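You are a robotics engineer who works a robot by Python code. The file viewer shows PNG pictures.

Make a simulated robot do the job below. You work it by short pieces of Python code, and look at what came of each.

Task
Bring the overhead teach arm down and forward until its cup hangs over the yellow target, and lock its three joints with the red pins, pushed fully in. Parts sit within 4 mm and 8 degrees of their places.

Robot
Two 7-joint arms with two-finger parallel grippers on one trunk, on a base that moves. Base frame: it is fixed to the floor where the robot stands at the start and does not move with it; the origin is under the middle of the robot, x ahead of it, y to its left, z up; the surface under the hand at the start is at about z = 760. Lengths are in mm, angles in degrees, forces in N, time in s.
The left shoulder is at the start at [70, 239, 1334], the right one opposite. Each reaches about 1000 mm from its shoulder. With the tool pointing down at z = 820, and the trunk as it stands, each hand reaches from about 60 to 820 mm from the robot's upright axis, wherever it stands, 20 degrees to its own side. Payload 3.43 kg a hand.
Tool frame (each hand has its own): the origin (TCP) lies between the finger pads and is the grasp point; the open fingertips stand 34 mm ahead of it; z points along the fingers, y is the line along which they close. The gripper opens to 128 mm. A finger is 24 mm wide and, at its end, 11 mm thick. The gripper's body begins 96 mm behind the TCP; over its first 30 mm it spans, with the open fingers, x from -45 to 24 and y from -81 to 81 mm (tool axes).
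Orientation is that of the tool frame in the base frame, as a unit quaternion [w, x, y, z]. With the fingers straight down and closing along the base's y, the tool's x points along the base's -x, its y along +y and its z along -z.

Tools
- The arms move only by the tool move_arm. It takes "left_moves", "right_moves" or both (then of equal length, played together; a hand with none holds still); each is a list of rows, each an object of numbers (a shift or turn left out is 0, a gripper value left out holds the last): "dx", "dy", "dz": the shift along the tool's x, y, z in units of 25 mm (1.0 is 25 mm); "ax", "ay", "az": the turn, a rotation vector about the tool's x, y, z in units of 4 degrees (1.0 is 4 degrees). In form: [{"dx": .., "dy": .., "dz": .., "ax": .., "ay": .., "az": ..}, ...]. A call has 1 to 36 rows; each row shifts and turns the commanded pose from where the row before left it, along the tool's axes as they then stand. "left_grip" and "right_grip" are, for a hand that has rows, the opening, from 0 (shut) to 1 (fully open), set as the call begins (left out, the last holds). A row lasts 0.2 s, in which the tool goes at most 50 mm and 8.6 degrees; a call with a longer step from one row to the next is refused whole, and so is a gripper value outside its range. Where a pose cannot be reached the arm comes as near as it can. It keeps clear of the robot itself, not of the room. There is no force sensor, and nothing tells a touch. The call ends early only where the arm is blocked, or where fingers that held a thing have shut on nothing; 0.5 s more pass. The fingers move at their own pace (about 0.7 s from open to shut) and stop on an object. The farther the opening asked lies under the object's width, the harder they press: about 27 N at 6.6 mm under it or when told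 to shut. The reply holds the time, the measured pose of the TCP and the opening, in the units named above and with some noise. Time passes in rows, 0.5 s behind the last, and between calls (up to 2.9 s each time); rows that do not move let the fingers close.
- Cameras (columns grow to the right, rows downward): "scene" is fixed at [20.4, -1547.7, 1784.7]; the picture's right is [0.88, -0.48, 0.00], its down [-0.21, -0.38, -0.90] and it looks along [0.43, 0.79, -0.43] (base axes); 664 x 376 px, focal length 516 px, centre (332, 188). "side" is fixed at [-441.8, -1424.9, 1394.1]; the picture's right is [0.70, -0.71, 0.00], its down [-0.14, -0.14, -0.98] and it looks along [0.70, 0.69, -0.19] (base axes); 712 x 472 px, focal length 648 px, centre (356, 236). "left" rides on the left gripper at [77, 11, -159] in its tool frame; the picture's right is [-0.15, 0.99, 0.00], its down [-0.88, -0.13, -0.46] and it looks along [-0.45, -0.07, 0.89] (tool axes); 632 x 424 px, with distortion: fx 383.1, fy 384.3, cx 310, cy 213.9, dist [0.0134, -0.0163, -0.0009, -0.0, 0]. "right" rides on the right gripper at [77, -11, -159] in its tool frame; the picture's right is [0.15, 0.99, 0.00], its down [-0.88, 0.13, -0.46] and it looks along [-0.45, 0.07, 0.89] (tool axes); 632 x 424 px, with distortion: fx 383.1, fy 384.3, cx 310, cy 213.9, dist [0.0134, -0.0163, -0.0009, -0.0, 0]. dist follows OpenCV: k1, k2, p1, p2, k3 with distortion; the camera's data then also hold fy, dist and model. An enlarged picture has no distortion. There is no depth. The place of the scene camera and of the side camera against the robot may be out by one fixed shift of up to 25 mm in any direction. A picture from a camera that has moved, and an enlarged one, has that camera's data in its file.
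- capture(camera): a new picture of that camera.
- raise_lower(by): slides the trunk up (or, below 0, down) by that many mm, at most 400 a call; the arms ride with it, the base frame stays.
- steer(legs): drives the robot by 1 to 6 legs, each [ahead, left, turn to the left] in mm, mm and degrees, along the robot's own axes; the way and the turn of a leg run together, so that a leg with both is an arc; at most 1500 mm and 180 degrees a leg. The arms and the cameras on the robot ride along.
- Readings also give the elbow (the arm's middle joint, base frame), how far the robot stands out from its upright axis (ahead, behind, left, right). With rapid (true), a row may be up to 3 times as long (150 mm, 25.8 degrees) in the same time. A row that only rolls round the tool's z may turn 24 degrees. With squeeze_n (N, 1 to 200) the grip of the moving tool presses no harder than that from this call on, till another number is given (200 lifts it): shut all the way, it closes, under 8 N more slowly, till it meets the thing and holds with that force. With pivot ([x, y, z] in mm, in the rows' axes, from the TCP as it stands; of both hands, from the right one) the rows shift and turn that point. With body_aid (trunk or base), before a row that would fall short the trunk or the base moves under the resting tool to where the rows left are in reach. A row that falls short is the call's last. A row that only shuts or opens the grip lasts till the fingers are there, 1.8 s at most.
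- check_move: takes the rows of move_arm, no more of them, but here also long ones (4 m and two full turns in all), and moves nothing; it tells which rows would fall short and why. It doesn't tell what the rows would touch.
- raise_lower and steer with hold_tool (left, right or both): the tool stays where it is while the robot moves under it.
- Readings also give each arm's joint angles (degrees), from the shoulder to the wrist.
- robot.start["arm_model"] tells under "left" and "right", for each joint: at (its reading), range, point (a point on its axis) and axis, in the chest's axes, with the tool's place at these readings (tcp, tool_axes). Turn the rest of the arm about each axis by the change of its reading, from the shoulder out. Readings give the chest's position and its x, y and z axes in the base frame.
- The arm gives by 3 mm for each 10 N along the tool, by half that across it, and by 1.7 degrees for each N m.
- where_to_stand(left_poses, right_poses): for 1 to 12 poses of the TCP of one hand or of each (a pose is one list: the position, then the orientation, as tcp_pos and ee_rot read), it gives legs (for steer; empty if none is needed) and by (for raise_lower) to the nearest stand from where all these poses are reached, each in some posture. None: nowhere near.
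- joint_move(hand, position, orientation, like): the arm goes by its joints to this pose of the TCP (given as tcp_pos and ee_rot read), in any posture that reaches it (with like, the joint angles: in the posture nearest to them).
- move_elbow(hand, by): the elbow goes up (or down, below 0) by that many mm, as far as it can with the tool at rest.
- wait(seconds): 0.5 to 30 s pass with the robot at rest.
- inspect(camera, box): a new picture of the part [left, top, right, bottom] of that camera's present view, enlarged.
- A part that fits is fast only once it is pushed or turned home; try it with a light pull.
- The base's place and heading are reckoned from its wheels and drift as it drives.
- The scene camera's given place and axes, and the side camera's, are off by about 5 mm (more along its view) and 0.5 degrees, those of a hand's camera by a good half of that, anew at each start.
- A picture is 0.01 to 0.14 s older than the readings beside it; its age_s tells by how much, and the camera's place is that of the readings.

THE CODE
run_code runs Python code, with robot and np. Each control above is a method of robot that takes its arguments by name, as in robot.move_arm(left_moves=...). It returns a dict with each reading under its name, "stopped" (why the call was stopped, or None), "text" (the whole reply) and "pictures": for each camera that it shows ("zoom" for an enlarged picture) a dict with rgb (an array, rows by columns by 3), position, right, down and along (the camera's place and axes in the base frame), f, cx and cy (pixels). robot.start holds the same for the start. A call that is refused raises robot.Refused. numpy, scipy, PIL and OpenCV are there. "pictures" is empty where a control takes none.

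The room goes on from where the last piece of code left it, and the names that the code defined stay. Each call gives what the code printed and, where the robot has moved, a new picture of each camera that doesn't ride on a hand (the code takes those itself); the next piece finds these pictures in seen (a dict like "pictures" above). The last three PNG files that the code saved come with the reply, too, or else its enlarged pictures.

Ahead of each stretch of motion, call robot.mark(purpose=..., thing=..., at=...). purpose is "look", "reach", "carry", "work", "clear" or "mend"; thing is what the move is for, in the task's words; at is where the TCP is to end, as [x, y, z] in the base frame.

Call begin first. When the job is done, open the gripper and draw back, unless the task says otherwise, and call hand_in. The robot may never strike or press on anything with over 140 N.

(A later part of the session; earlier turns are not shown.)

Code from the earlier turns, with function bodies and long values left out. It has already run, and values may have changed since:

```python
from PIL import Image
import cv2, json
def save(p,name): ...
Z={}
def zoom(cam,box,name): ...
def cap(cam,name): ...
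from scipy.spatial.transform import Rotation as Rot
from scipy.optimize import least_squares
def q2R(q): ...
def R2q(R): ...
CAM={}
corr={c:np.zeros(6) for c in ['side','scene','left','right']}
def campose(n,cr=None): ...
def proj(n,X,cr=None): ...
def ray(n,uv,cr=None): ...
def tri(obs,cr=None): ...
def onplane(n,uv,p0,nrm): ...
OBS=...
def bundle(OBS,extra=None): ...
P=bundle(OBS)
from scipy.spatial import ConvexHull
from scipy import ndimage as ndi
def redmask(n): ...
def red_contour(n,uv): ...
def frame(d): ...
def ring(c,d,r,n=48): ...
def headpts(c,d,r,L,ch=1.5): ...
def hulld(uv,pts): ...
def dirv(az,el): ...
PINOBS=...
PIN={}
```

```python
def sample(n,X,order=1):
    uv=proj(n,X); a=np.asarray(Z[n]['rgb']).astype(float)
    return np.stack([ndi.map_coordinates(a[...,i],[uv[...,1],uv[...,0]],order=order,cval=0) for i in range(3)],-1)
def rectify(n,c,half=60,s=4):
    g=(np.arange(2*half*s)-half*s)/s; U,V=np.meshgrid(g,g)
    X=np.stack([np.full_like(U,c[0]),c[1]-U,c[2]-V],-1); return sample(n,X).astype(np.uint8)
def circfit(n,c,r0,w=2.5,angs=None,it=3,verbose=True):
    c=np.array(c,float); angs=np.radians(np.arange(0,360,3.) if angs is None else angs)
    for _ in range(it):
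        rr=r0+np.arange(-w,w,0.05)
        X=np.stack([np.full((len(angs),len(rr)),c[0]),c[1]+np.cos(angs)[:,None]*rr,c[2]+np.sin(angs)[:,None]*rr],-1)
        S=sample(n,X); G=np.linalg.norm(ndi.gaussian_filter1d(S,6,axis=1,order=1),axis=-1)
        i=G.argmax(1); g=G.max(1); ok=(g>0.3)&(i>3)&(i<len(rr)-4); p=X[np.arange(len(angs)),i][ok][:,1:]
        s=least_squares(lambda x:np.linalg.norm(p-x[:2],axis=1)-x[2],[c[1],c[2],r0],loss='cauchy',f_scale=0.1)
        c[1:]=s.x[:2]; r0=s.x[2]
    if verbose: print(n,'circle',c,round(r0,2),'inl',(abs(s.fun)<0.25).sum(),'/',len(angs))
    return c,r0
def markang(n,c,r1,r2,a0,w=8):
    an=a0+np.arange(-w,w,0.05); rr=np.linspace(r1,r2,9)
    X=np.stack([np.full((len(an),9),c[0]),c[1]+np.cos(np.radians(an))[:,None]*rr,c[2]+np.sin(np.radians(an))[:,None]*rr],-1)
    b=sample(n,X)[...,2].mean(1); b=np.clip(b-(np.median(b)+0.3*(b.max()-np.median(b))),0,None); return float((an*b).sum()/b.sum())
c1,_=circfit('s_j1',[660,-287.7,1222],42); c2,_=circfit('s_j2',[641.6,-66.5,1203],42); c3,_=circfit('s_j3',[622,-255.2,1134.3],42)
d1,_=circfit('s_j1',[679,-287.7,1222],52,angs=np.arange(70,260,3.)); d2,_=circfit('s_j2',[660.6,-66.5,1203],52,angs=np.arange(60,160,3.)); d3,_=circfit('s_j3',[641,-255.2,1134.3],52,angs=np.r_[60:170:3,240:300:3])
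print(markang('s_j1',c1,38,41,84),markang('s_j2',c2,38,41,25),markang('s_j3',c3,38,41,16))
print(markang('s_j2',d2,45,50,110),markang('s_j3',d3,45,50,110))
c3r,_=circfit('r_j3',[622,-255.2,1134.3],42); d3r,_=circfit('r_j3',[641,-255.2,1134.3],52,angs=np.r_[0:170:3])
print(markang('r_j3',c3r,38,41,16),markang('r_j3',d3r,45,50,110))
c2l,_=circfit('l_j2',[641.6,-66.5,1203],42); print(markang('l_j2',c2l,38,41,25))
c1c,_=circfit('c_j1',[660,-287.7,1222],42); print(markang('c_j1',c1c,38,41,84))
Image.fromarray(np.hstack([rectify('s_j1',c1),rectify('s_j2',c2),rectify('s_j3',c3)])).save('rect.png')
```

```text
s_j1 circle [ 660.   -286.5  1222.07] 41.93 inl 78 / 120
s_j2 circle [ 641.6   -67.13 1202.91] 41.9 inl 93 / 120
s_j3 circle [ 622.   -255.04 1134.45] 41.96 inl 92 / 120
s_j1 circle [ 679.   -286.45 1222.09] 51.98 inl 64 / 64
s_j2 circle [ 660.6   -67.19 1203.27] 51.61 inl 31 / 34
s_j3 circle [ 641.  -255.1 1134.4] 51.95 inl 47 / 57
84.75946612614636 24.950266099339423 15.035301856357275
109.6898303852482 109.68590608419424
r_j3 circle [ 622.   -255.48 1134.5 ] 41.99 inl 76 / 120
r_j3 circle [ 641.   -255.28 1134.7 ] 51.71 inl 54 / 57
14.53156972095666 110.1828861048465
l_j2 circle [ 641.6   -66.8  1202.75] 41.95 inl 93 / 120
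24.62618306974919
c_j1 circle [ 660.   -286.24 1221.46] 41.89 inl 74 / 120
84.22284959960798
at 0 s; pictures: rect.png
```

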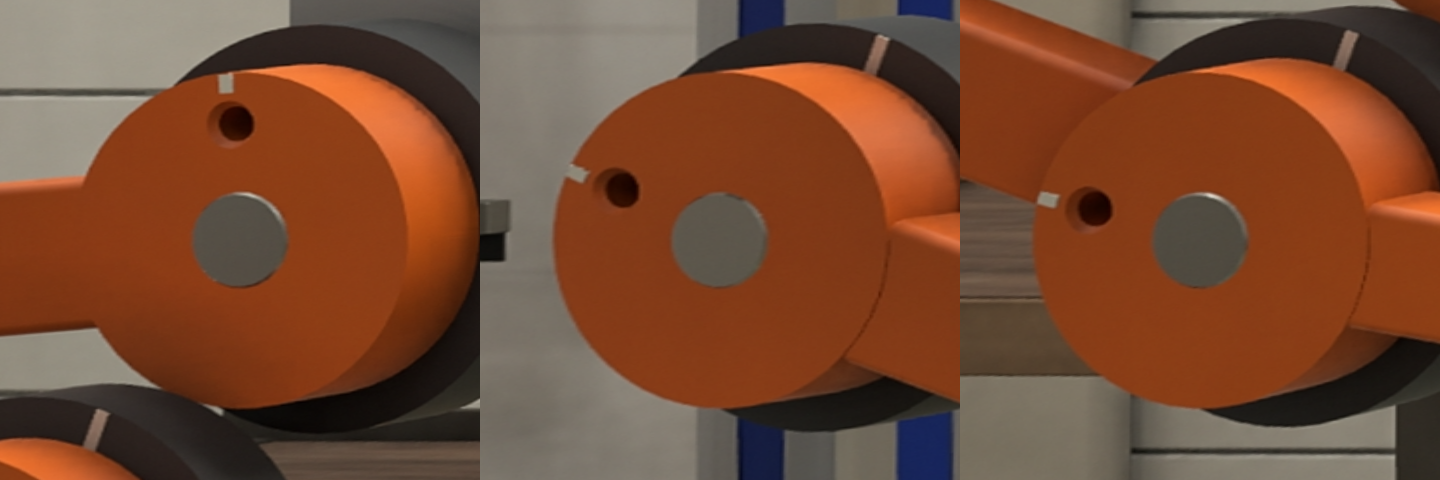

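```python
AM=robot.start['arm_model']
def rotm(a,t):
    K=np.array([[0,-a[2],a[1]],[a[2],0,-a[0]],[-a[1],a[0],0]]); return np.eye(3)+np.sin(t)*K+(1-np.cos(t))*K@K
MOD={h:{k:np.array(v,float) for k,v in AM[h].items()} for h in AM}
for h in MOD: MOD[h]['axis']/=np.linalg.norm(MOD[h]['axis'],axis=1)[:,None]
def fk(h,q):
    m=MOD[h]; R=np.eye(3); t=np.zeros(3); pts=[];axs=[]
    for i in range(7):
        p=m['point'][i]; a=m['axis'][i]; pts.append(R@p+t); axs.append(R@a)
        Ri=rotm(a,np.radians(q[i]-m['at'][i])); t=R@(p-Ri@p)+t; R=R@Ri
    return R@m['tcp']+t, R@m['tool_axes'].T, np.array(pts), np.array(axs)
def ik(h,p,R,q0,chest,it=60,center=0.0):
    cp,cR=chest; p=cR.T@(np.array(p)-cp); R=cR.T@R; q=np.array(q0,float); rg=MOD[h]['range']
    for k in range(it):
        t,Rt,pts,axs=fk(h,q)
        e=np.r_[(p-t)/300,Rot.from_matrix(R@Rt.T).as_rotvec()]
        if np.linalg.norm(e)<1e-4 and (center==0 or k>it*0.7): break
        J=np.vstack([np.cross(axs,t-pts).T/300,axs.T]); Ji=J.T@np.linalg.inv(J@J.T+1e-3*np.eye(6))
        dq=Ji@e
        if center and k<it*0.7:
            u=(q-rg.mean(1))/(rg[:,1]-rg[:,0])*2; dq+=(np.eye(7)-Ji@J)@(-center*u**5)
        dq*=min(1,0.4/np.abs(dq).max()); q=np.clip(q+np.degrees(dq),rg[:,0],rg[:,1])
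    t,Rt,pts,axs=fk(h,q)
    err=np.linalg.norm(np.r_[(p-t),300*Rot.from_matrix(R@Rt.T).as_rotvec()])
    return q,err,pts@cR.T+cp
def margin(h,q): rg=MOD[h]['range']; return min((q-rg[:,0]).min(),(rg[:,1]-q).min())
def Rxz(x,z):
    z=np.array(z,float); z/=np.linalg.norm(z); x=np.array(x,float); x-=z*(x@z); x/=np.linalg.norm(x); return np.array([x,np.cross(z,x),z]).T
def yz(a): a=np.radians(a); return np.array([0,np.cos(a),np.sin(a)])
J1=np.array([0,-286.5,1222.0])
def chain(a1,a2,a3):
    j2=J1+220*yz(a1); j3=j2+200*yz(a2); return j2,j3,j3+160*yz(a3)
def rpose(a,sgn,r=82,x=625):
    j2,j3,c=chain(*a); return j3+r*yz(a[2])+[x,0,0], Rxz(sgn*yz(a[2]),[1,0,0])
def interp(p0,R0,p1,R1,n):
    rv=Rot.from_matrix(R0.T@R1).as_rotvec()
    return [(p0+(p1-p0)*s,R0@Rot.from_rotvec(rv*s).as_matrix()) for s in np.arange(1,n+1)/n]
S=robot.start
for by in [-250,-320]:
  chest=(np.array([5.7,by,1333.5]),np.eye(3))
  for sgn in [1,-1]:
    q=S['right_joint angles']; p0=np.array(S['right_tcp_pos'])+[0,by,0]; R0=q2R(S['right_ee_rot'])
    print('by',by,'sgn',sgn)
    for a in [(-5,200,190),(-55,185,225),(-105,185,270)]:
        p1,R1=rpose(a,sgn); mm=99
        for p,R in interp(p0,R0,p1,R1,12):
            q,e,pts=ik('right',p,R,q,chest,it=20,center=0.05); mm=min(mm,margin('right',q))
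        p0,R0=p1,R1; print('  ',p1,q.round(0),round(e,1),round(mm),'elbow',pts[3].round(0))
```

```text
by -250 sgn 1
   [ 625.   -336.03 1120.18] [ -66.  147.   33.  137. -164.  115.  -99.] 327.5 0 elbow [ 419. -706. 1461.]
   [ 625.   -417.53  966.37] [ -66.  147.   15.  128. -164.  115.  -33.] 453.8 0 elbow [ 416. -714. 1455.]
   [ 625.   -542.68  910.07] [ -66.  147.    1.  120. -164.  115.   27.] 487.9 0 elbow [ 413. -720. 1452.]
by -250 sgn -1
   [ 625.   -336.03 1120.18] [ -66.  147.   33.  137. -164.  115.   81.] 327.3 0 elbow [ 419. -706. 1461.]
   [ 625.   -417.53  966.37] [ -66.  147.   15.  128. -164.  115.  147.] 452.8 0 elbow [ 416. -714. 1455.]
   [ 625.   -542.68  910.07] [ -66.  147.    8.  124. -164.  115.  172.] 417.7 0 elbow [ 414. -717. 1454.]
by -320 sgn 1
   [ 625.   -336.03 1120.18] [ -66.  147.   40.  135. -164.  115. -100.] 373.4 0 elbow [ 420. -773. 1464.]
   [ 625.   -417.53  966.37] [ -66.  147.   21.  129. -164.  115.  -36.] 482.9 0 elbow [ 417. -781. 1457.]
   [ 625.   -542.68  910.07] [ -66.  147.    8.  123. -164.  115.   23.] 500.7 0 elbow [ 414. -787. 1453.]
by -320 sgn -1
   [ 625.   -336.03 1120.18] [ -66.  147.   40.  135. -164.  115.   79.] 373.1 0 elbow [ 420. -773. 1464.]
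   [ 625.   -417.53  966.37] [ -66.  147.   21.  129. -164.  115.  144.] 482.0 0 elbow [ 417. -781. 1457.]
   [ 625.   -542.68  910.07] [ -66.  147.   14.  126. -164.  115.  172.] 434.4 0 elbow [ 416. -784. 1455.]
at 0 s; pictures: none, as the robot has not moved
```

```python
rng=np.random.default_rng(0)
def allik(h,p,R,chest,n=40,center=0.1):
    out=[]; rg=MOD[h]['range']
    for i in range(n):
        q,e,pts=ik(h,p,R,rng.uniform(rg[:,0],rg[:,1]),chest,it=80,center=center)
        if e<1 and all(np.abs(q-o[0]).max()>15 for o in out): out.append((q,margin(h,q),pts[3]))
    return sorted(out,key=lambda o:-o[1])
import time; t=time.time()
for by,bz in [(-280,1333.5),(-280,1230)]:
  chest=(np.array([5.7,by,bz]),np.eye(3))
  for sgn in [1,-1]:
    for a in [(-5,200,190),(-105,185,270)]:
        p1,R1=rpose(a,sgn); print(by,bz,sgn,a)
        for o in allik('right',p1,R1,chest,n=25)[:5]: print('    ',o[0].round(0),round(o[1]),o[2].round(0))
print(time.time()-t)
```

```text
-280 1333.5 1 (-5, 200, 190)
     [ 10.  -0. -33. 124. 138.  54. 134.] 20 [ 173. -500.  917.]
     [  9.  -2. -31. 124. -41. -52. -49.] 20 [ 164. -484.  916.]
     [ 28.  18. -58. 124. -43. -76. -20.] 20 [ 285. -625.  978.]
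     [ 43.  24. -75. 124. -39. -88.  -7.] 20 [ 352. -664. 1044.]
     [ 59.  26. -94. 124. -33. -99.   8.] 16 [ 414. -673. 1128.]
-280 1333.5 1 (-105, 185, 270)
     [ 15.  42. -58. 103. 115.  53. -73.] 41 [ 176. -784. 1014.]
     [ -4.  22. -20. 103. -67. -23.  86.] 41 [  75. -667.  931.]
     [ 21.  44. -67. 103. -63. -59. 110.] 41 [ 201. -795. 1033.]
     [ 34.  46. -87. 103. -59. -69. 117.] 41 [ 253. -806. 1073.]
     [  -5.  -10.   15.  103. -116.   17.  109.] 13 [  64. -451.  910.]
-280 1333.5 -1 (-5, 200, 190)
     [ 40.  23. -71. 124. 140.  86.  -9.] 20 [ 339. -658. 1029.]
     [ 16.   8. -42. 124. 136.  63. -35.] 20 [ 213. -554.  931.]
     [  6.  -7. -27. 124. -39. -48. 125.] 16 [ 146. -453.  916.]
     [  81.   19. -120.  124.  -18. -111. -147.] 4 [ 478. -632. 1257.]
-280 1333.5 -1 (-105, 185, 270)
     [  4.  34. -39. 103. -68. -40. -81.] 41 [ 124. -743.  972.]
     [ 19.  44. -65. 103. -63. -57. -71.] 41 [ 195. -793. 1029.]
     [ 37.  47. -90. 103. -58. -71. -62.] 41 [ 263. -806. 1080.]
     [ -6.  14. -11. 103. 120.  14.  72.] 37 [  59. -615.  916.]
     [  -7.   -1.    5.  103. -142.    8.  -38.] 22 [  52. -513.  905.]
-280 1230 1 (-5, 200, 190)
     [ 22.  -3. -34. 132. 146.  71. 124.] 12 [ 256. -481.  845.]
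     [ 24.   1. -37. 132. -35. -74. -51.] 12 [ 272. -505.  851.]
     [ 34.  12. -49. 132. -34. -84. -36.] 12 [ 330. -580.  893.]
     [  95.   19. -117.  132.   -4. -112.   35.] 3 [ 485. -630. 1257.]
     [ 119.   -2. -145.  132. -162.  107. -105.] 2 [ 457. -484. 1416.]
-280 1230 1 (-105, 185, 270)
     [ 43.  52. -88. 119. 132.  73. -73.] 25 [ 270. -838. 1024.]
     [ 15.  45. -49. 119. 131.  54. -92.] 25 [ 174. -803.  926.]
     [  2.  33. -28. 119. -44. -40.  70.] 25 [ 115. -736.  863.]
     [ 11.  43. -44. 119. -49. -51.  85.] 25 [ 160. -792.  912.]
     [ 44.  52. -89. 119. -48. -73. 107.] 25 [ 270. -838. 1025.]
-280 1230 -1 (-5, 200, 190)
     [ 31.   8. -45. 132. 146.  81. -41.] 12 [ 312. -558.  877.]
     [ 19.  -6. -31. 132. -34. -68. 120.] 12 [ 240. -455.  841.]
     [  96.   19. -118.  132.   -3. -112. -144.] 3 [ 485. -627. 1262.]
     [ 117.    1. -143.  132. -164.  108.   71.] 0 [ 464. -502. 1405.]
-280 1230 -1 (-105, 185, 270)
     [ 33.  51. -74. 119. 131.  67. 101.] 25 [ 237. -834.  991.]
     [ 13.  44. -47. 119. 131.  53.  87.] 25 [ 168. -798.  920.]
     [  3.  34. -30. 119. 135.  42.  73.] 25 [ 122. -746.  870.]
     [   1.   30.  -24.  119.  -41.  -37. -115.] 25 [ 106. -718.  852.]
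     [  -3.   21.  -14.  119.  -32.  -30. -132.] 25 [  84. -663.  827.]
3.3980307579040527
at 0 s; pictures: none, as the robot has not moved
```

```python
chest=(np.array([5.7,-280,1333.5]),np.eye(3))
def jpath(h,qa,qb,chest,n=30):
    out=[]
    for s in np.linspace(0,1,n):
        t,R,pts,_=fk(h,np.array(qa)*(1-s)+np.array(qb)*s); out.append((chest[1]@t+chest[0],chest[1]@R,pts@chest[1].T+chest[0]))
    T=np.array([o[0] for o in out]); d=T[-1]-T[0]; u=np.clip((T-T[0])@d/(d@d),0,1)
    return out,T,np.linalg.norm(T-T[0]-u[:,None]*d,axis=1).max()
for sgn in [1,-1]:
    p1,R1=rpose((-5,200,190),sgn,x=520)
    for o in allik('right',p1,R1,chest,n=40,center=0.02):
        out,T,dev=jpath('right',S['right_joint angles'],o[0],chest)
        print(sgn,o[0].round(0),round(o[1]),o[2].round(0),'dev',round(dev),'xmax',T[:,0].max().round(),'zmin',T[:,2].min().round())
def grip_R(d,u,t,s):
    d=np.array(d,float);u=np.array(u,float);t=np.radians(t)
    return Rxz(s*(d*np.cos(t)+u*np.sin(t)),-u*np.cos(t)+d*np.sin(t))
HOLE={1:np.array([660,-258.4,1214.5]),2:np.array([641,-314.7,1014.5]),3:np.array([621.3,-545.1,1021])}
for s,t in [(-1,0),(-1,15),(1,40)]:
    print('== s,t',s,t)
    for k in 'ABC':
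        R=grip_R(dirv(PIN[k][3],0),[0,0,1],t,s); p=PIN[k][:3]-R[:,2]*26
        print(k,[(o[0].round(0).tolist(),round(o[1])) for o in allik('left',p,R,chest,n=20)[:2]])
    for k in HOLE:
      for ph in [0,45,90]:
        R=grip_R([1,0,0],yz(ph),t,s); p=HOLE[k]-[13,0,0]-R[:,2]*26
        print(k,ph,[(o[0].round(0).tolist(),round(o[1])) for o in allik('left',p,R,chest,n=20)[:2]])
print(robot.check_move(left_moves=[{'dz':12}]))
```

```text
1 [  1.   4. -43. 137. 129.  61. 136.] 7 [ 103. -525.  906.] dev 125 xmax 530.0 zmin 1112.0
1 [  0.   3. -43. 137. -51. -60. -44.] 7 [ 100. -522.  906.] dev 135 xmax 560.0 zmin 1111.0
1 [ 30.  21. -74. 137. -52. -93. -18.] 7 [ 284. -646.  984.] dev 155 xmax 607.0 zmin 1120.0
1 [  49.   23.  -94.  137.  -46. -110.   -4.] 5 [ 375. -657. 1065.] dev 168 xmax 627.0 zmin 1120.0
1 [-15. -21. -24. 137. -32. -36. -80.] 2 [  -4. -354.  944.] dev 117 xmax 523.0 zmin 1098.0
-1 [ 45.  23. -90. 137. 132. 106.  -7.] 7 [ 358. -658. 1047.] dev 172 xmax 546.0 zmin 1120.0
-1 [  1.   4. -43. 137. 129.  61. -44.] 7 [ 103. -525.  906.] dev 125 xmax 530.0 zmin 1112.0
-1 [ -1.   2. -42. 137. -51. -59. 134.] 7 [  92. -513.  905.] dev 134 xmax 558.0 zmin 1110.0
-1 [ 20.  18. -64. 137. -53. -84. 155.] 7 [ 231. -623.  950.] dev 149 xmax 594.0 zmin 1120.0
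-1 [-16. -21. -24. 137. -31. -36.  99.] 2 [  -5. -351.  946.] dev 116 xmax 522.0 zmin 1098.0
== s,t -1 0
A [([57.0, 33.0, -102.0, 116.0, 52.0, -78.0, -24.0], 28), ([43.0, 33.0, -83.0, 116.0, 47.0, -89.0, -34.0], 26)]
B [([41.0, 50.0, -78.0, 116.0, -129.0, 80.0, -20.0], 28), ([58.0, 50.0, -101.0, 116.0, -126.0, 69.0, -12.0], 28)]
C [([68.0, 26.0, -99.0, 66.0, -102.0, 66.0, -2.0], 48), ([58.0, 25.0, -77.0, 66.0, -116.0, 77.0, -6.0], 38)]
1 0 [([40.0, 14.0, -11.0, 90.0, 104.0, -79.0, 38.0], 36), ([93.0, 41.0, -114.0, 90.0, 25.0, 46.0, 149.0], 23)]
1 45 [([90.0, 36.0, -79.0, 92.0, 116.0, -63.0, 53.0], 48), ([98.0, 36.0, -92.0, 92.0, -55.0, 56.0, -132.0], 40)]
1 90 [([107.0, 14.0, -96.0, 79.0, -73.0, 91.0, -115.0], 24), ([106.0, 14.0, -94.0, 79.0, 105.0, -93.0, 65.0], 22)]
2 0 [([32.0, 17.0, -31.0, 77.0, 116.0, -66.0, 9.0], 40), ([72.0, 30.0, -111.0, 77.0, 25.0, 48.0, 133.0], 36)]
2 45 [([69.0, 30.0, -79.0, 93.0, 98.0, -53.0, 52.0], 51), ([68.0, 30.0, -78.0, 92.0, -83.0, 54.0, -128.0], 44)]
2 90 [([87.0, 9.0, -95.0, 82.0, -92.0, 84.0, -107.0], 31), ([86.0, 9.0, -94.0, 82.0, 87.0, -85.0, 73.0], 30)]
3 0 [([64.0, 9.0, -98.0, 69.0, 15.0, 30.0, 140.0], 32), ([69.0, 8.0, -107.0, 69.0, 32.0, 32.0, 129.0], 31)]
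3 45 [([72.0, 3.0, -83.0, 78.0, 87.0, -49.0, 68.0], 26), ([90.0, 1.0, -112.0, 78.0, -62.0, 27.0, -120.0], 24)]
3 90 []
== s,t -1 15
A [([60.0, 39.0, -104.0, 113.0, 63.0, -59.0, -36.0], 31), ([46.0, 40.0, -85.0, 113.0, -120.0, 71.0, 137.0], 31)]
B [([66.0, 40.0, -112.0, 114.0, -125.0, 81.0, -1.0], 30), ([48.0, 42.0, -87.0, 114.0, -132.0, 94.0, -11.0], 21)]
C [([67.0, 14.0, -97.0, 47.0, -101.0, 81.0, -9.0], 34), ([62.0, 14.0, -82.0, 47.0, -114.0, 87.0, -11.0], 28)]
1 0 [([45.0, 38.0, -42.0, 105.0, 115.0, -35.0, 40.0], 39), ([91.0, 46.0, -110.0, 105.0, 44.0, 25.0, 128.0], 37)]
1 45 [([92.0, 40.0, -83.0, 107.0, -84.0, 50.0, -108.0], 37), ([68.0, 32.0, -48.0, 107.0, 82.0, -76.0, 72.0], 37)]
1 90 [([123.0, 14.0, -117.0, 95.0, 107.0, -67.0, 74.0], 30), ([106.0, 18.0, -92.0, 95.0, 91.0, -88.0, 77.0], 27)]
2 0 [([62.0, 37.0, -98.0, 91.0, 34.0, 27.0, 119.0], 49), ([28.0, 26.0, -41.0, 91.0, 118.0, -38.0, 12.0], 46)]
2 45 [([56.0, 31.0, -65.0, 106.0, 67.0, -56.0, 72.0], 38), ([55.0, 30.0, -63.0, 106.0, -114.0, 57.0, -109.0], 38)]
2 90 [([89.0, 11.0, -99.0, 96.0, -107.0, 80.0, -93.0], 34), ([95.0, 10.0, -107.0, 96.0, 78.0, -72.0, 89.0], 33)]
3 0 [([55.0, 12.0, -88.0, 83.0, 45.0, 9.0, 101.0], 35), ([52.0, 12.0, -84.0, 83.0, 26.0, 7.0, 118.0], 35)]
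3 45 [([74.0, 5.0, -91.0, 91.0, 57.0, -44.0, 100.0], 28), ([67.0, 5.0, -81.0, 91.0, -126.0, 52.0, -87.0], 28)]
3 90 [([77.0, -20.0, -82.0, 61.0, 59.0, -92.0, 79.0], 3), ([89.0, -21.0, -99.0, 61.0, 78.0, -80.0, 84.0], 2)]
== s,t 1 40
A [([55.0, 46.0, -99.0, 100.0, -79.0, 44.0, -78.0], 44), ([13.0, 30.0, -31.0, 100.0, 72.0, -90.0, 99.0], 25)]
B [([65.0, 23.0, -118.0, 102.0, 61.0, -101.0, 7.0], 14), ([1.0, -16.0, -7.0, 102.0, -57.0, -105.0, -94.0], 7)]
C []
1 0 [([43.0, 40.0, -50.0, 124.0, 27.0, -27.0, -57.0], 20), ([67.0, 48.0, -82.0, 124.0, -15.0, -25.0, -3.0], 20)]
1 45 [([67.0, 35.0, -57.0, 126.0, 47.0, -73.0, -82.0], 18), ([94.0, 41.0, -91.0, 126.0, 46.0, -53.0, -61.0], 18)]
1 90 [([111.0, 19.0, -101.0, 115.0, -114.0, 82.0, 99.0], 29)]
2 0 [([19.0, 25.0, -44.0, 108.0, 40.0, -13.0, -97.0], 36), ([38.0, 36.0, -73.0, 108.0, -52.0, -17.0, 9.0], 36)]
2 45 [([28.0, 16.0, -40.0, 120.0, 22.0, -71.0, -108.0], 24), ([60.0, 32.0, -84.0, 120.0, 18.0, -56.0, -64.0], 24)]
2 90 [([79.0, 12.0, -97.0, 111.0, 38.0, -93.0, -79.0], 22), ([79.0, 12.0, -97.0, 111.0, -142.0, 93.0, 101.0], 22)]
3 0 [([41.0, 7.0, -79.0, 94.0, -39.0, -30.0, -11.0], 30), ([60.0, 7.0, -103.0, 94.0, -45.0, -46.0, 18.0], 30)]
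3 45 [([65.0, 1.0, -90.0, 100.0, 14.0, -66.0, -55.0], 24), ([40.0, -5.0, -62.0, 100.0, 5.0, -72.0, -89.0], 18)]
3 90 [([82.0, -20.0, -100.0, 78.0, 45.0, -89.0, -77.0], 3), ([86.0, -20.0, -105.0, 79.0, -130.0, 85.0, 106.0], 3)]
{'stopped': None, 'text': 'every row is in reach', 'every row is in reach': '', 'pictures': {}}
at 0 s; pictures: scene, side
```

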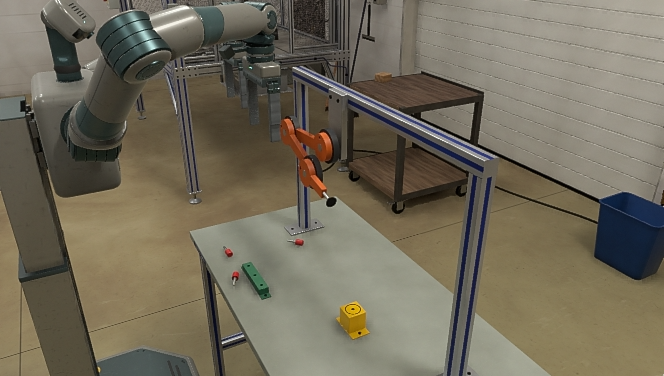

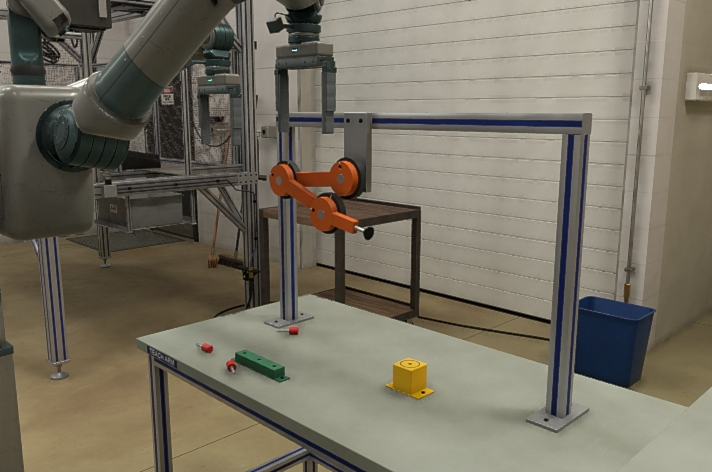

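```python
def pl(p,R): return [float(v) for v in p]+R2q(R)
LP=[]
for k,s,t in [('A',1,0),('B',-1,15),('C',-1,10)]:
    R=grip_R(dirv(PIN[k][3],0),[0,0,1],t,s); LP.append(pl(PIN[k][:3]-R[:,2]*26,R))
for k,s,t,ph in [(3,1,0,65),(2,-1,15,45),(1,-1,10,45)]:
    R=grip_R([1,0,0],yz(ph),t,s); LP.append(pl(HOLE[k]-[13,0,0]-R[:,2]*26,R)); LP.append(pl(HOLE[k]-[80,0,0]-R[:,2]*26,R))
RP=[pl(*rpose((-5,200,190),-1,x=520)),pl(*rpose((-5,200,190),-1)),pl(*rpose((-105,185,270),-1)),pl(*rpose((-105,185,270),-1,x=500))]
print(robot.where_to_stand(left_poses=LP,right_poses=RP))
print([onplane('r_pins',uv,[0,0,787.8],[0,0,1]) for uv in [(82,190),(347,233),(331,288),(73,246)]])
print([onplane('r_pins',uv,[0,0,765.5],[0,0,1]) for uv in [(44,180),(367,233),(351,286),(34,234)]])
```

```text
{'stopped': None, 'text': 'legs: [[75.0, -225.0, 0.0], [0.0, 0.0, -15.0]]\nby: 0.0', 'legs': [[75.0, -225.0, 0.0], [0.0, 0.0, -15.0]], 'by': 0.0, 'pictures': {}}
[array([ 442.65, -286.79,  787.8 ]), array([ 442.75, -127.14,  787.8 ]), array([ 474.77, -126.56,  787.8 ]), array([ 474.1 , -285.14,  787.8 ])]
[array([ 442.65, -306.65,  765.5 ]), array([ 443.06, -106.6 ,  765.5 ]), array([ 474.84, -106.14,  765.5 ]), array([ 473.83, -306.26,  765.5 ])]
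at 0 s; pictures: scene, side
```

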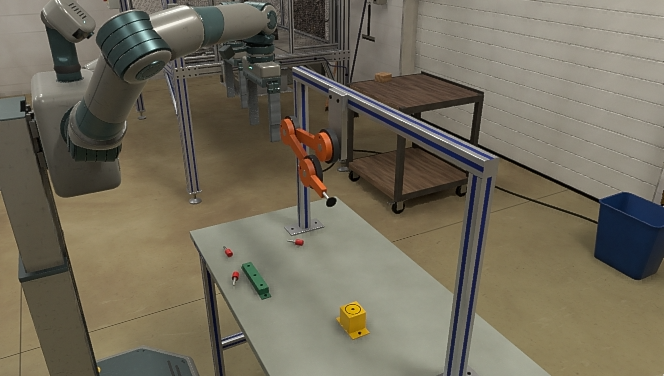

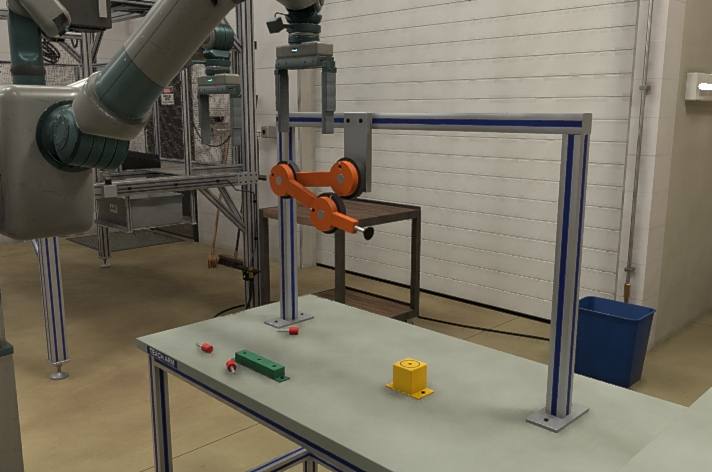

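```python
for s,t,ph in [(1,0,65),(1,0,50),(1,0,35),(1,15,50),(1,15,35),(1,30,35),(1,30,45),(-1,0,45)]:
    R=grip_R([1,0,0],yz(ph),t,s); L=[pl(HOLE[3]-[d,0,0]-R[:,2]*26,R) for d in (13,80)]
    print(s,t,ph,robot.where_to_stand(left_poses=LP[:3]+L+LP[5:],right_poses=RP)['text'].replace('\n',' '), '|', robot.where_to_stand(left_poses=L)['text'].replace('\n',' '))
print(robot.where_to_stand(right_poses=RP)['text'])
# the same poses shifted, as seen from a stand 260 mm to the right
def sh(L,dy): return [[p[0],p[1]+dy]+p[2:] for p in L]
for dy in (240,280):
  for ph in (35,50,60):
    R=grip_R([1,0,0],yz(ph),10,1); L=[pl(HOLE[3]-[d,0,0]-R[:,2]*26,R) for d in (13,80)]
    print(dy,ph,robot.where_to_stand(left_poses=sh(LP[:3]+L+LP[5:],dy))['text'].replace('\n',' '),'|',robot.where_to_stand(right_poses=sh(RP,dy))['text'].replace('\n',' '))
```

```text
1 0 65 legs: [[75.0, -225.0, 0.0], [0.0, 0.0, -15.0]] by: 0.0 | legs: [[150.0, -225.0, 0.0]] by: 0.0
1 0 50 legs: [[75.0, -75.0, 0.0], [0.0, 0.0, -30.0]] by: 0.0 | legs: [[150.0, -150.0, 0.0]] by: 0.0
1 0 35 legs: [[75.0, -75.0, 0.0], [0.0, 0.0, -30.0]] by: 0.0 | legs: [[150.0, -150.0, 0.0]] by: 0.0
1 15 50 legs: [[75.0, -75.0, 0.0], [0.0, 0.0, -30.0]] by: 0.0 | legs: [[150.0, -150.0, 0.0]] by: 0.0
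1 15 35 legs: [[75.0, -75.0, 0.0], [0.0, 0.0, -30.0]] by: 0.0 | legs: [[75.0, -150.0, 0.0]] by: 0.0
1 30 35 legs: [[75.0, -75.0, 0.0], [0.0, 0.0, -30.0]] by: 0.0 | legs: [[75.0, -150.0, 0.0]] by: 0.0
1 30 45 legs: [[75.0, -75.0, 0.0], [0.0, 0.0, -30.0]] by: 0.0 | legs: [[75.0, -150.0, 0.0]] by: 0.0
-1 0 45 legs: [[75.0, -75.0, 0.0], [0.0, 0.0, -30.0]] by: 0.0 | legs: [[150.0, -150.0, 0.0]] by: 0.0
legs: []
by: 0.0
240 35 legs: [[75.0, 0.0, 0.0]] by: -100.0 | legs: [] by: 0.0
240 50 legs: [[75.0, 0.0, 0.0]] by: -100.0 | legs: [] by: 0.0
240 60 legs: [[75.0, 0.0, 0.0]] by: -100.0 | legs: [] by: 0.0
280 35 legs: [[75.0, 0.0, 0.0]] by: -100.0 | legs: [] by: 0.0
280 50 legs: [[75.0, 0.0, 0.0]] by: -100.0 | legs: [] by: 0.0
280 60 legs: [[75.0, 0.0, 0.0]] by: -100.0 | legs: [] by: 0.0
at 0 s; pictures: scene, side
```

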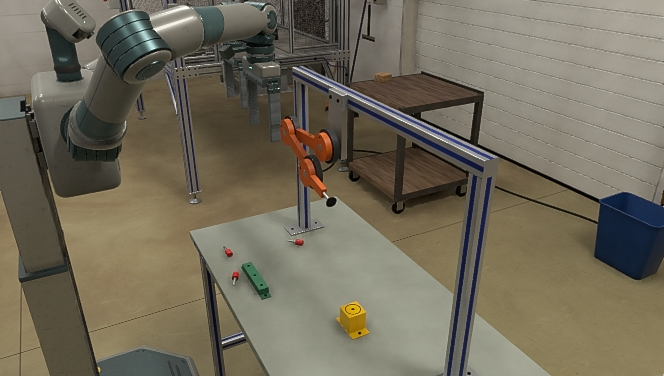

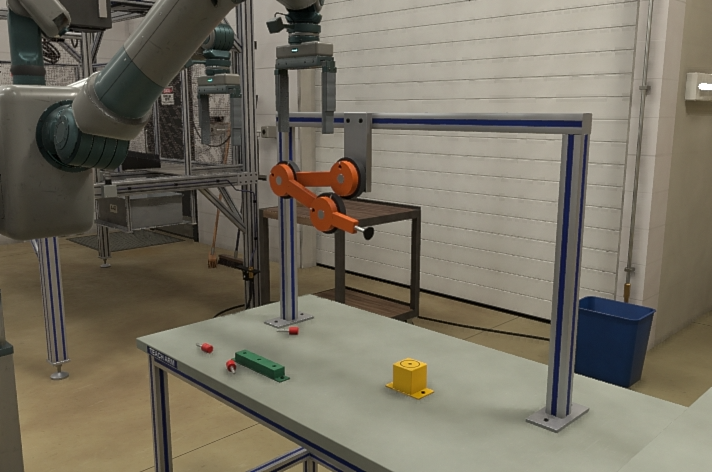

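```python
for i,p in enumerate(LP): print(i,robot.where_to_stand(left_poses=sh([p],260))['text'].replace('\n',' '))
def rows_from(p0,R0,poses):
    rows=[]; p=np.array(p0,float); R=R0
    for p1,R1 in poses:
        d=R.T@(p1-p)/25; a=np.degrees(Rot.from_matrix(R.T@R1).as_rotvec())/4
        rows.append(dict(dx=float(d[0]),dy=float(d[1]),dz=float(d[2]),ax=float(a[0]),ay=float(a[1]),az=float(a[2]))); p,R=np.array(p1,float),R1
    return rows
def smooth_path(p0,R0,wps,v=40,w=7.5,blend=1.2,ramp=2.5):
    # polyline through the waypoints, timed by the larger of way and turn, corners rounded, eased at both ends
    Ps=[np.array(p0,float)];Qs=[Rot.from_matrix(R0).as_quat()]; p,R=Ps[0],R0; N=20
    for wp in wps:
        p1,R1=np.array(wp[0],float),wp[1]; vv=wp[2] if len(wp)>2 else v
        T=max(np.linalg.norm(p1-p)/vv,np.degrees(np.linalg.norm(Rot.from_matrix(R.T@R1).as_rotvec()))/w,1e-3)
        for a,b in interp(p,R,p1,R1,max(1,int(np.ceil(T*N)))):
            q=Rot.from_matrix(b).as_quat(); Ps.append(a); Qs.append(q if q@Qs[-1]>0 else -q)
        p,R=p1,R1
    A=np.hstack([Ps,Qs]); k=max(1,int(ramp*N))
    A=np.vstack([np.repeat(A[:1],k-1,0),A,np.repeat(A[-1:],k-1,0)])
    A=np.stack([np.convolve(A[:,i],np.ones(k)/k,'valid') for i in range(7)],1)
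    n=max(1,int(np.ceil((len(A)-1)/N))); idx=np.linspace(0,len(A)-1,n+1)[1:]
    B=np.stack([np.interp(idx,np.arange(len(A)),A[:,i]) for i in range(7)],1)
    return [(b[:3],Rot.from_quat(b[3:]).as_matrix()) for b in B]
off=np.array([0,260,0.])
pL0,RL0=np.array(S['left_tcp_pos']),q2R(S['left_ee_rot'])
def pinpose(k,s,t,up=0):
    R=grip_R(dirv(PIN[k][3],0),[0,0,1],t,s); return PIN[k][:3]-R[:,2]*26+[0,0,up],R
def inspose(k,s,t,ph,back=0):
    R=grip_R([1,0,0],yz(ph),t,s); return HOLE[k]-[16+back,0,0]-R[:,2]*26,R
trips={'B2':[pinpose('B',-1,15,100),pinpose('B',-1,15),pinpose('B',-1,15,100),inspose(2,-1,15,45,70),inspose(2,-1,15,45),inspose(2,-1,15,45,70),pinpose('C',-1,0,90),pinpose('C',-1,0),pinpose('C',-1,0,90),inspose(1,-1,0,45,70),inspose(1,-1,0,45)],
'A3':[inspose(1,-1,0,45,70),pinpose('A',1,0,100),pinpose('A',1,0),pinpose('A',1,0,100),inspose(3,1,0,55,70),inspose(3,1,0,55)]}
chest=(np.array([5.7,-260,1333.5]),np.eye(3))
for k,w in trips.items():
    print(k,robot.check_move(left_moves=rows_from(pL0,RL0,[(p+off,R) for p,R in w]))['text'])
    q=S['left_joint angles'];p0,R0=pL0-off,RL0
    for p1,R1 in w:
        mm=99
        for p,R in interp(p0,R0,p1,R1,15):
            q,e,pts=ik('left',p,R,q,chest,it=20); mm=min(mm,margin('left',q))
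        p0,R0=p1,R1; print('  ',p1.round(),q.round(0),round(e,1),round(mm),'elbow',pts[3].round(0),'wrist',pts[5].round())
```

```text
0 legs: [] by: 0.0
1 legs: [] by: 0.0
2 legs: [[75.0, 0.0, 0.0]] by: -100.0
3 legs: [[75.0, -75.0, 0.0]] by: 0.0
4 legs: [[75.0, 0.0, 0.0]] by: 0.0
5 legs: [] by: 0.0
6 legs: [] by: 0.0
7 legs: [] by: 0.0
8 legs: [] by: 0.0
B2 every row is in reach
   [432. -25. 899.] [  77.   39. -112.  124. -115.   87.    4.] 0.0 14 elbow [ 410.  230. 1246.] wrist [ 436.  -86. 1127.]
   [432. -25. 799.] [  68.   36. -115.  113. -123.   80.    3.] 0.0 21 elbow [ 404.  210. 1188.] wrist [ 436.  -86. 1027.]
   [432. -25. 899.] [  77.   39. -112.  124. -115.   87.    4.] 0.0 20 elbow [ 410.  230. 1245.] wrist [ 436.  -86. 1127.]
   [ 548. -297. 1032.] [  89.   31. -114.  118. -135.   28.  -61.] 0.0 13 elbow [ 453.  177. 1318.] wrist [ 487. -136. 1193.]
   [ 618. -297. 1032.] [  97.   25. -124.  106. -121.   14.  -70.] 0.0 23 elbow [ 469.  141. 1367.] wrist [ 557. -136. 1193.]
   [ 548. -297. 1032.] [  89.   31. -114.  118. -135.   28.  -61.] 0.0 24 elbow [ 453.  177. 1318.] wrist [ 487. -136. 1193.]
   [680. -71. 890.] [  74.   28.  -96.   76. -100.   74.    4.] 0.0 25 elbow [ 449.  154. 1225.] wrist [ 680.  -71. 1126.]
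   [680. -71. 800.] [  67.   24.  -98.   66. -103.   67.   -0.] 0.0 42 elbow [ 443.  125. 1175.] wrist [ 680.  -71. 1036.]
   [680. -71. 890.] [  74.   28.  -96.   76. -100.   74.    4.] 0.0 41 elbow [ 449.  154. 1225.] wrist [ 680.  -71. 1126.]
   [ 574. -240. 1233.] [  88.   39.  -78.  108.  -70.   59. -114.] 0.0 32 elbow [ 426.  223. 1332.] wrist [ 574.  -73. 1400.]
   [ 644. -240. 1233.] [  88.   34.  -77.   93.  -67.   64. -124.] 0.0 37 elbow [ 446.  191. 1329.] wrist [ 644.  -73. 1400.]
A3 every row is in reach
   [ 574. -240. 1233.] [  81.   37.  -67.  108.  -76.   67. -112.] 0.0 14 elbow [ 430.  213. 1292.] wrist [ 574.  -73. 1400.]
   [ 407. -161.  900.] [  65.   31.  -96.  126. -119.   87.  -19.] 0.0 15 elbow [ 416.  175. 1167.] wrist [ 407. -161. 1136.]
   [ 407. -161.  800.] [  57.   30. -101.  115. -128.   79.  -23.] 0.0 19 elbow [ 393.  166. 1118.] wrist [ 407. -161. 1036.]
   [ 407. -161.  900.] [  65.   31.  -96.  126. -119.   87.  -19.] 0.0 18 elbow [ 416.  175. 1167.] wrist [ 407. -161. 1136.]
   [ 535. -530. 1042.] [  61.   -5.  -67.   86. -116.   76.   79.] 0.0 18 elbow [ 447.  -84. 1137.] wrist [ 535. -395. 1236.]
   [ 605. -530. 1042.] [  64.   -7.  -65.   72. -112.   73.   68.] 0.0 16 elbow [ 456. -101. 1161.] wrist [ 605. -395. 1236.]
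at 0 s; pictures: scene, side
```

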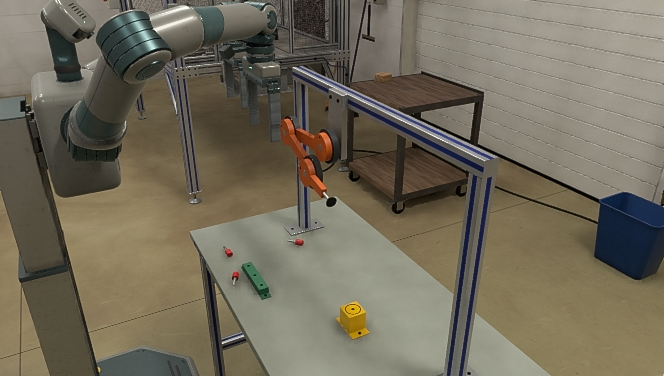

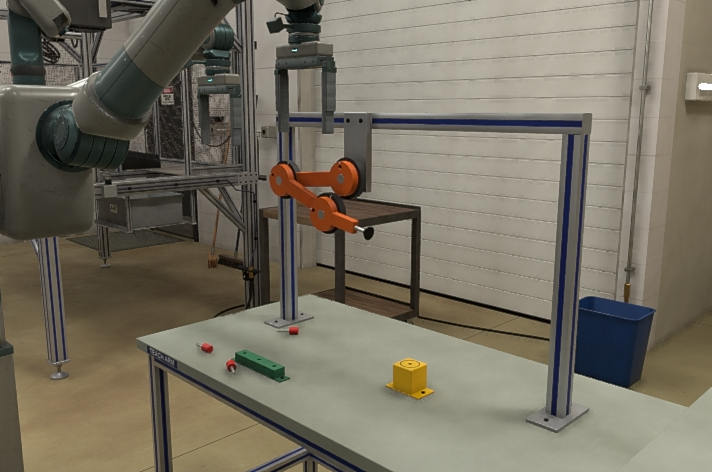

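```python
robot.mark(purpose='reach',thing='teach arm',at=[625,-336,1120])
r=robot.steer(legs=[[40,-240,-10]]); print(r['text']); LAST=r
EPOCH={n:0 for n in Z}
def zoom(cam,box,name,show=True):
    p=robot.inspect(camera=cam,box=[float(b) for b in box])['pictures']['zoom']; Z[name]=p; CAM[name]=cam; EPOCH[name]=1
    if show: save(p,name+'.png')
    return p
def cap(cam,name,show=True):
    r=robot.capture(camera=cam); p=r['pictures'][cam]; Z[name]=p; CAM[name]=cam; EPOCH[name]=1
    if show: save(p,name+'.png')
    return r
r=cap('left','l1'); print(r.keys()); cap('right','r1');
```

```text
time_s: 2.7
left_tcp_pos: [533.9, -314.8, 1329.6]
left_ee_rot: [-0.001, 0.091, 0.996, 0.001]
left_finger_gap: 128.2
left_joint angles: [109.7, 18.4, -79.1, 99.3, -68.4, 103.1, -94.7]
left_elbow: [532.0, 14.6, 1481.7]
right_tcp_pos: [387.7, -715.2, 1372.7]
right_ee_rot: [-0.001, 0.092, 0.996, 0.0]
right_finger_gap: 127.9
right_joint angles: [-11.1, 128.3, 28.4, 111.1, -50.3, 87.9, -146.1]
right_elbow: [62.1, -823.8, 1600.8]
trunk travel left (down, up): [-815.0, 125.0]
robot x, y, heading: [17.4, -239.1, -10.6]
stands out: [573.0, 299.0, 411.0, 655.0]
chest position: [20.3, -242.5, 1334.5]
chest axes: [[0.9833, -0.1821, -0.0033], [0.1821, 0.9833, 0.0002], [0.0032, -0.0008, 1.0]]
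dict_keys(['stopped', 'text', 'taken', 'pictures'])
at 3 s; pictures: scene, side, l1.png, r1.png
```

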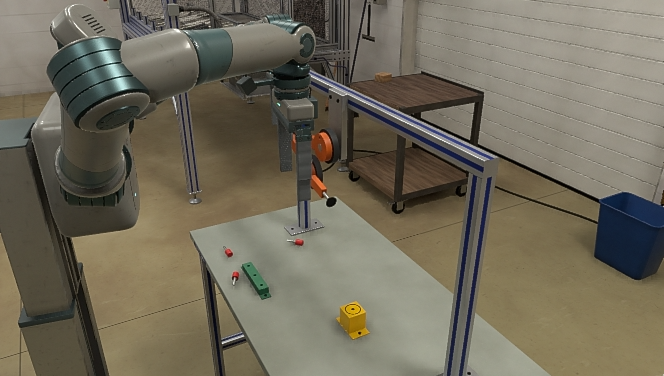

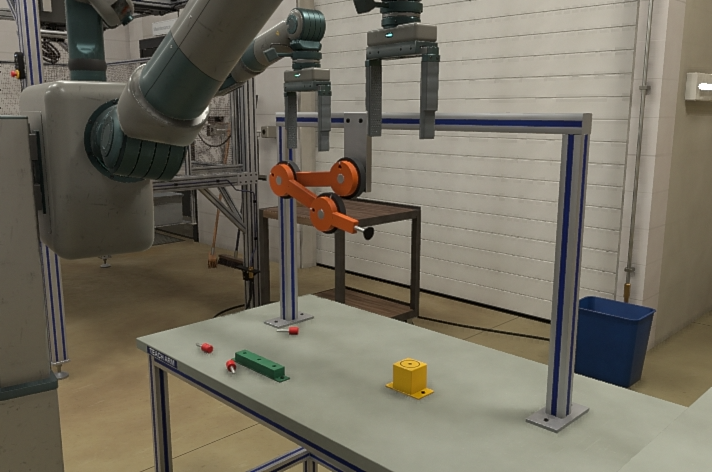

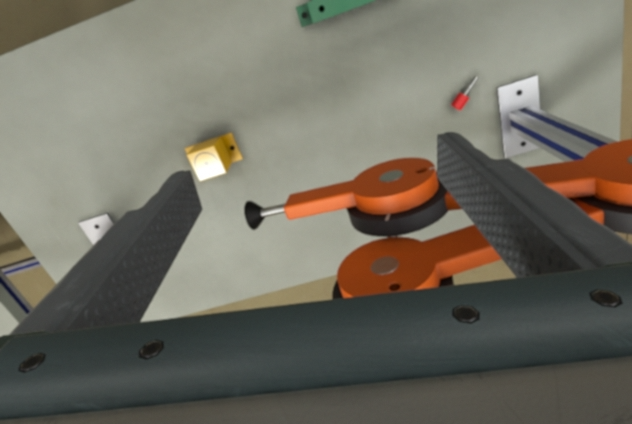

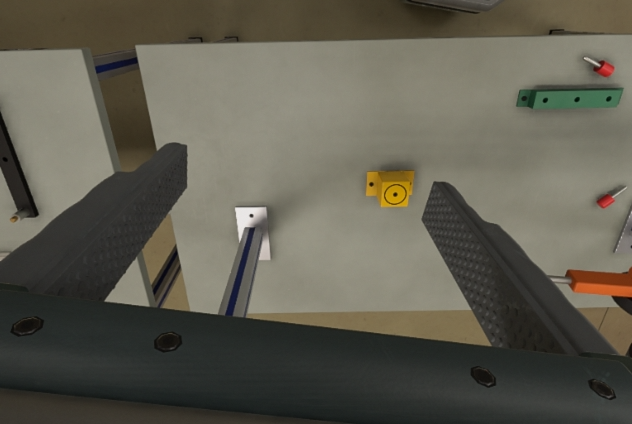

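```python
def zoomat(cam,ref,X,w,name,show=True):
    u,v=proj(ref,X); H,W=Z[ref]['rgb'].shape[:2]; h=w*H/W
    u=np.clip(u,w/2,W-w/2); v=np.clip(v,h/2,H-h/2)
    return zoom(cam,[u-w/2,v-h/2,u+w/2,v+h/2],name,show)
def montage(names,fn,cols=2):
    ims=[np.asarray(Z[n]['rgb']).astype(np.uint8) if isinstance(n,str) else n for n in names]
    rows=(len(ims)+cols-1)//cols; M=np.zeros((500*rows,720*cols,3),np.uint8)
    for i,a in enumerate(ims): M[500*(i//cols):500*(i//cols)+a.shape[0],720*(i%cols):720*(i%cols)+a.shape[1]]=a
    Image.fromarray(M).save(fn)
zoom('left',[320,150,470,305],'l1_j')
zoomat('left','l1',P['tc'],105,'l1_t',0); zoomat('left','l1',P['g3'],105,'l1_g',0); zoomat('left','l1',[690,-10,770],105,'l1_f',0)
zoomat('right','r1',P['tc'],105,'r1_t',0); zoomat('right','r1',[440,-206,780],120,'r1_g',0); zoomat('right','r1',[698,-847,772],105,'r1_f',0); zoomat('left','l1',[698,-847,772],105,'l1_f2',0)
def darkblob(n,uv,w=22,frac=0.5):
    a=np.asarray(Z[n]['rgb']).astype(float).mean(2); u,v=int(round(uv[0])),int(round(uv[1]))
    for _ in range(2):
        u0,v0=max(u-w,0),max(v-w,0); s=ndi.gaussian_filter(a[v0:v+w+1,u0:u+w+1],0.7)
        lo=np.percentile(s,3); bg=np.median(np.r_[s[0],s[-1],s[:,0],s[:,-1]]); lab,k=ndi.label(s<lo+frac*(bg-lo))
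        i=1+np.argmax([(lab==j).sum() for j in range(1,k+1)]); cy,cx=ndi.center_of_mass(ndi.binary_fill_holes(lab==i)); u,v=int(round(cx+u0)),int(round(cy+v0))
    return (cx+u0,cy+v0)
for k,n,w in [('tc','l1_t',30),('g3','l1_g',28),('fs','l1_f',30),('tc','r1_t',30),('g1','r1_g',28),('g2','r1_g',28),('g3','r1_g',28)]:
    pr=proj(n,P[k]); m=darkblob(n,pr,w); print(k,n,pr,np.round(m,1),Z[n]['f']); OBS[k][n]=m
montage(['l1_t','l1_g','l1_f','l1_f2'],'m1.png'); montage(['r1_t','r1_g','r1_f'],'m2.png')
print([proj('l1_j',P[k]) for k in ['J3','H3','J1','H1','M3']])
```

```text
tc l1_t [316.1  210.37] [299.3 161.2] 2298.1
g3 l1_g [315.81  37.6 ] [296.8  51.3] 2311.6
fs l1_f [470.37 194.72] [440.8 212.2] 2303.4
tc r1_t [316.25 210.39] [301.3 204. ] 2300.7
g1 r1_g [521.25 263.82] [506.3 266. ] 2004.4
g2 r1_g [353.24 268.72] [339.8 269.5] 2004.4
g3 r1_g [186.2  273.51] [173.5 273. ] 2004.4
[array([320.09,  63.52]), array([403.77,  49.02]), array([299.93, 305.55]), array([330.66, 363.54]), array([310.39, 184.37])]
at 3 s; pictures: l1_j.png, m1.png, m2.png
```

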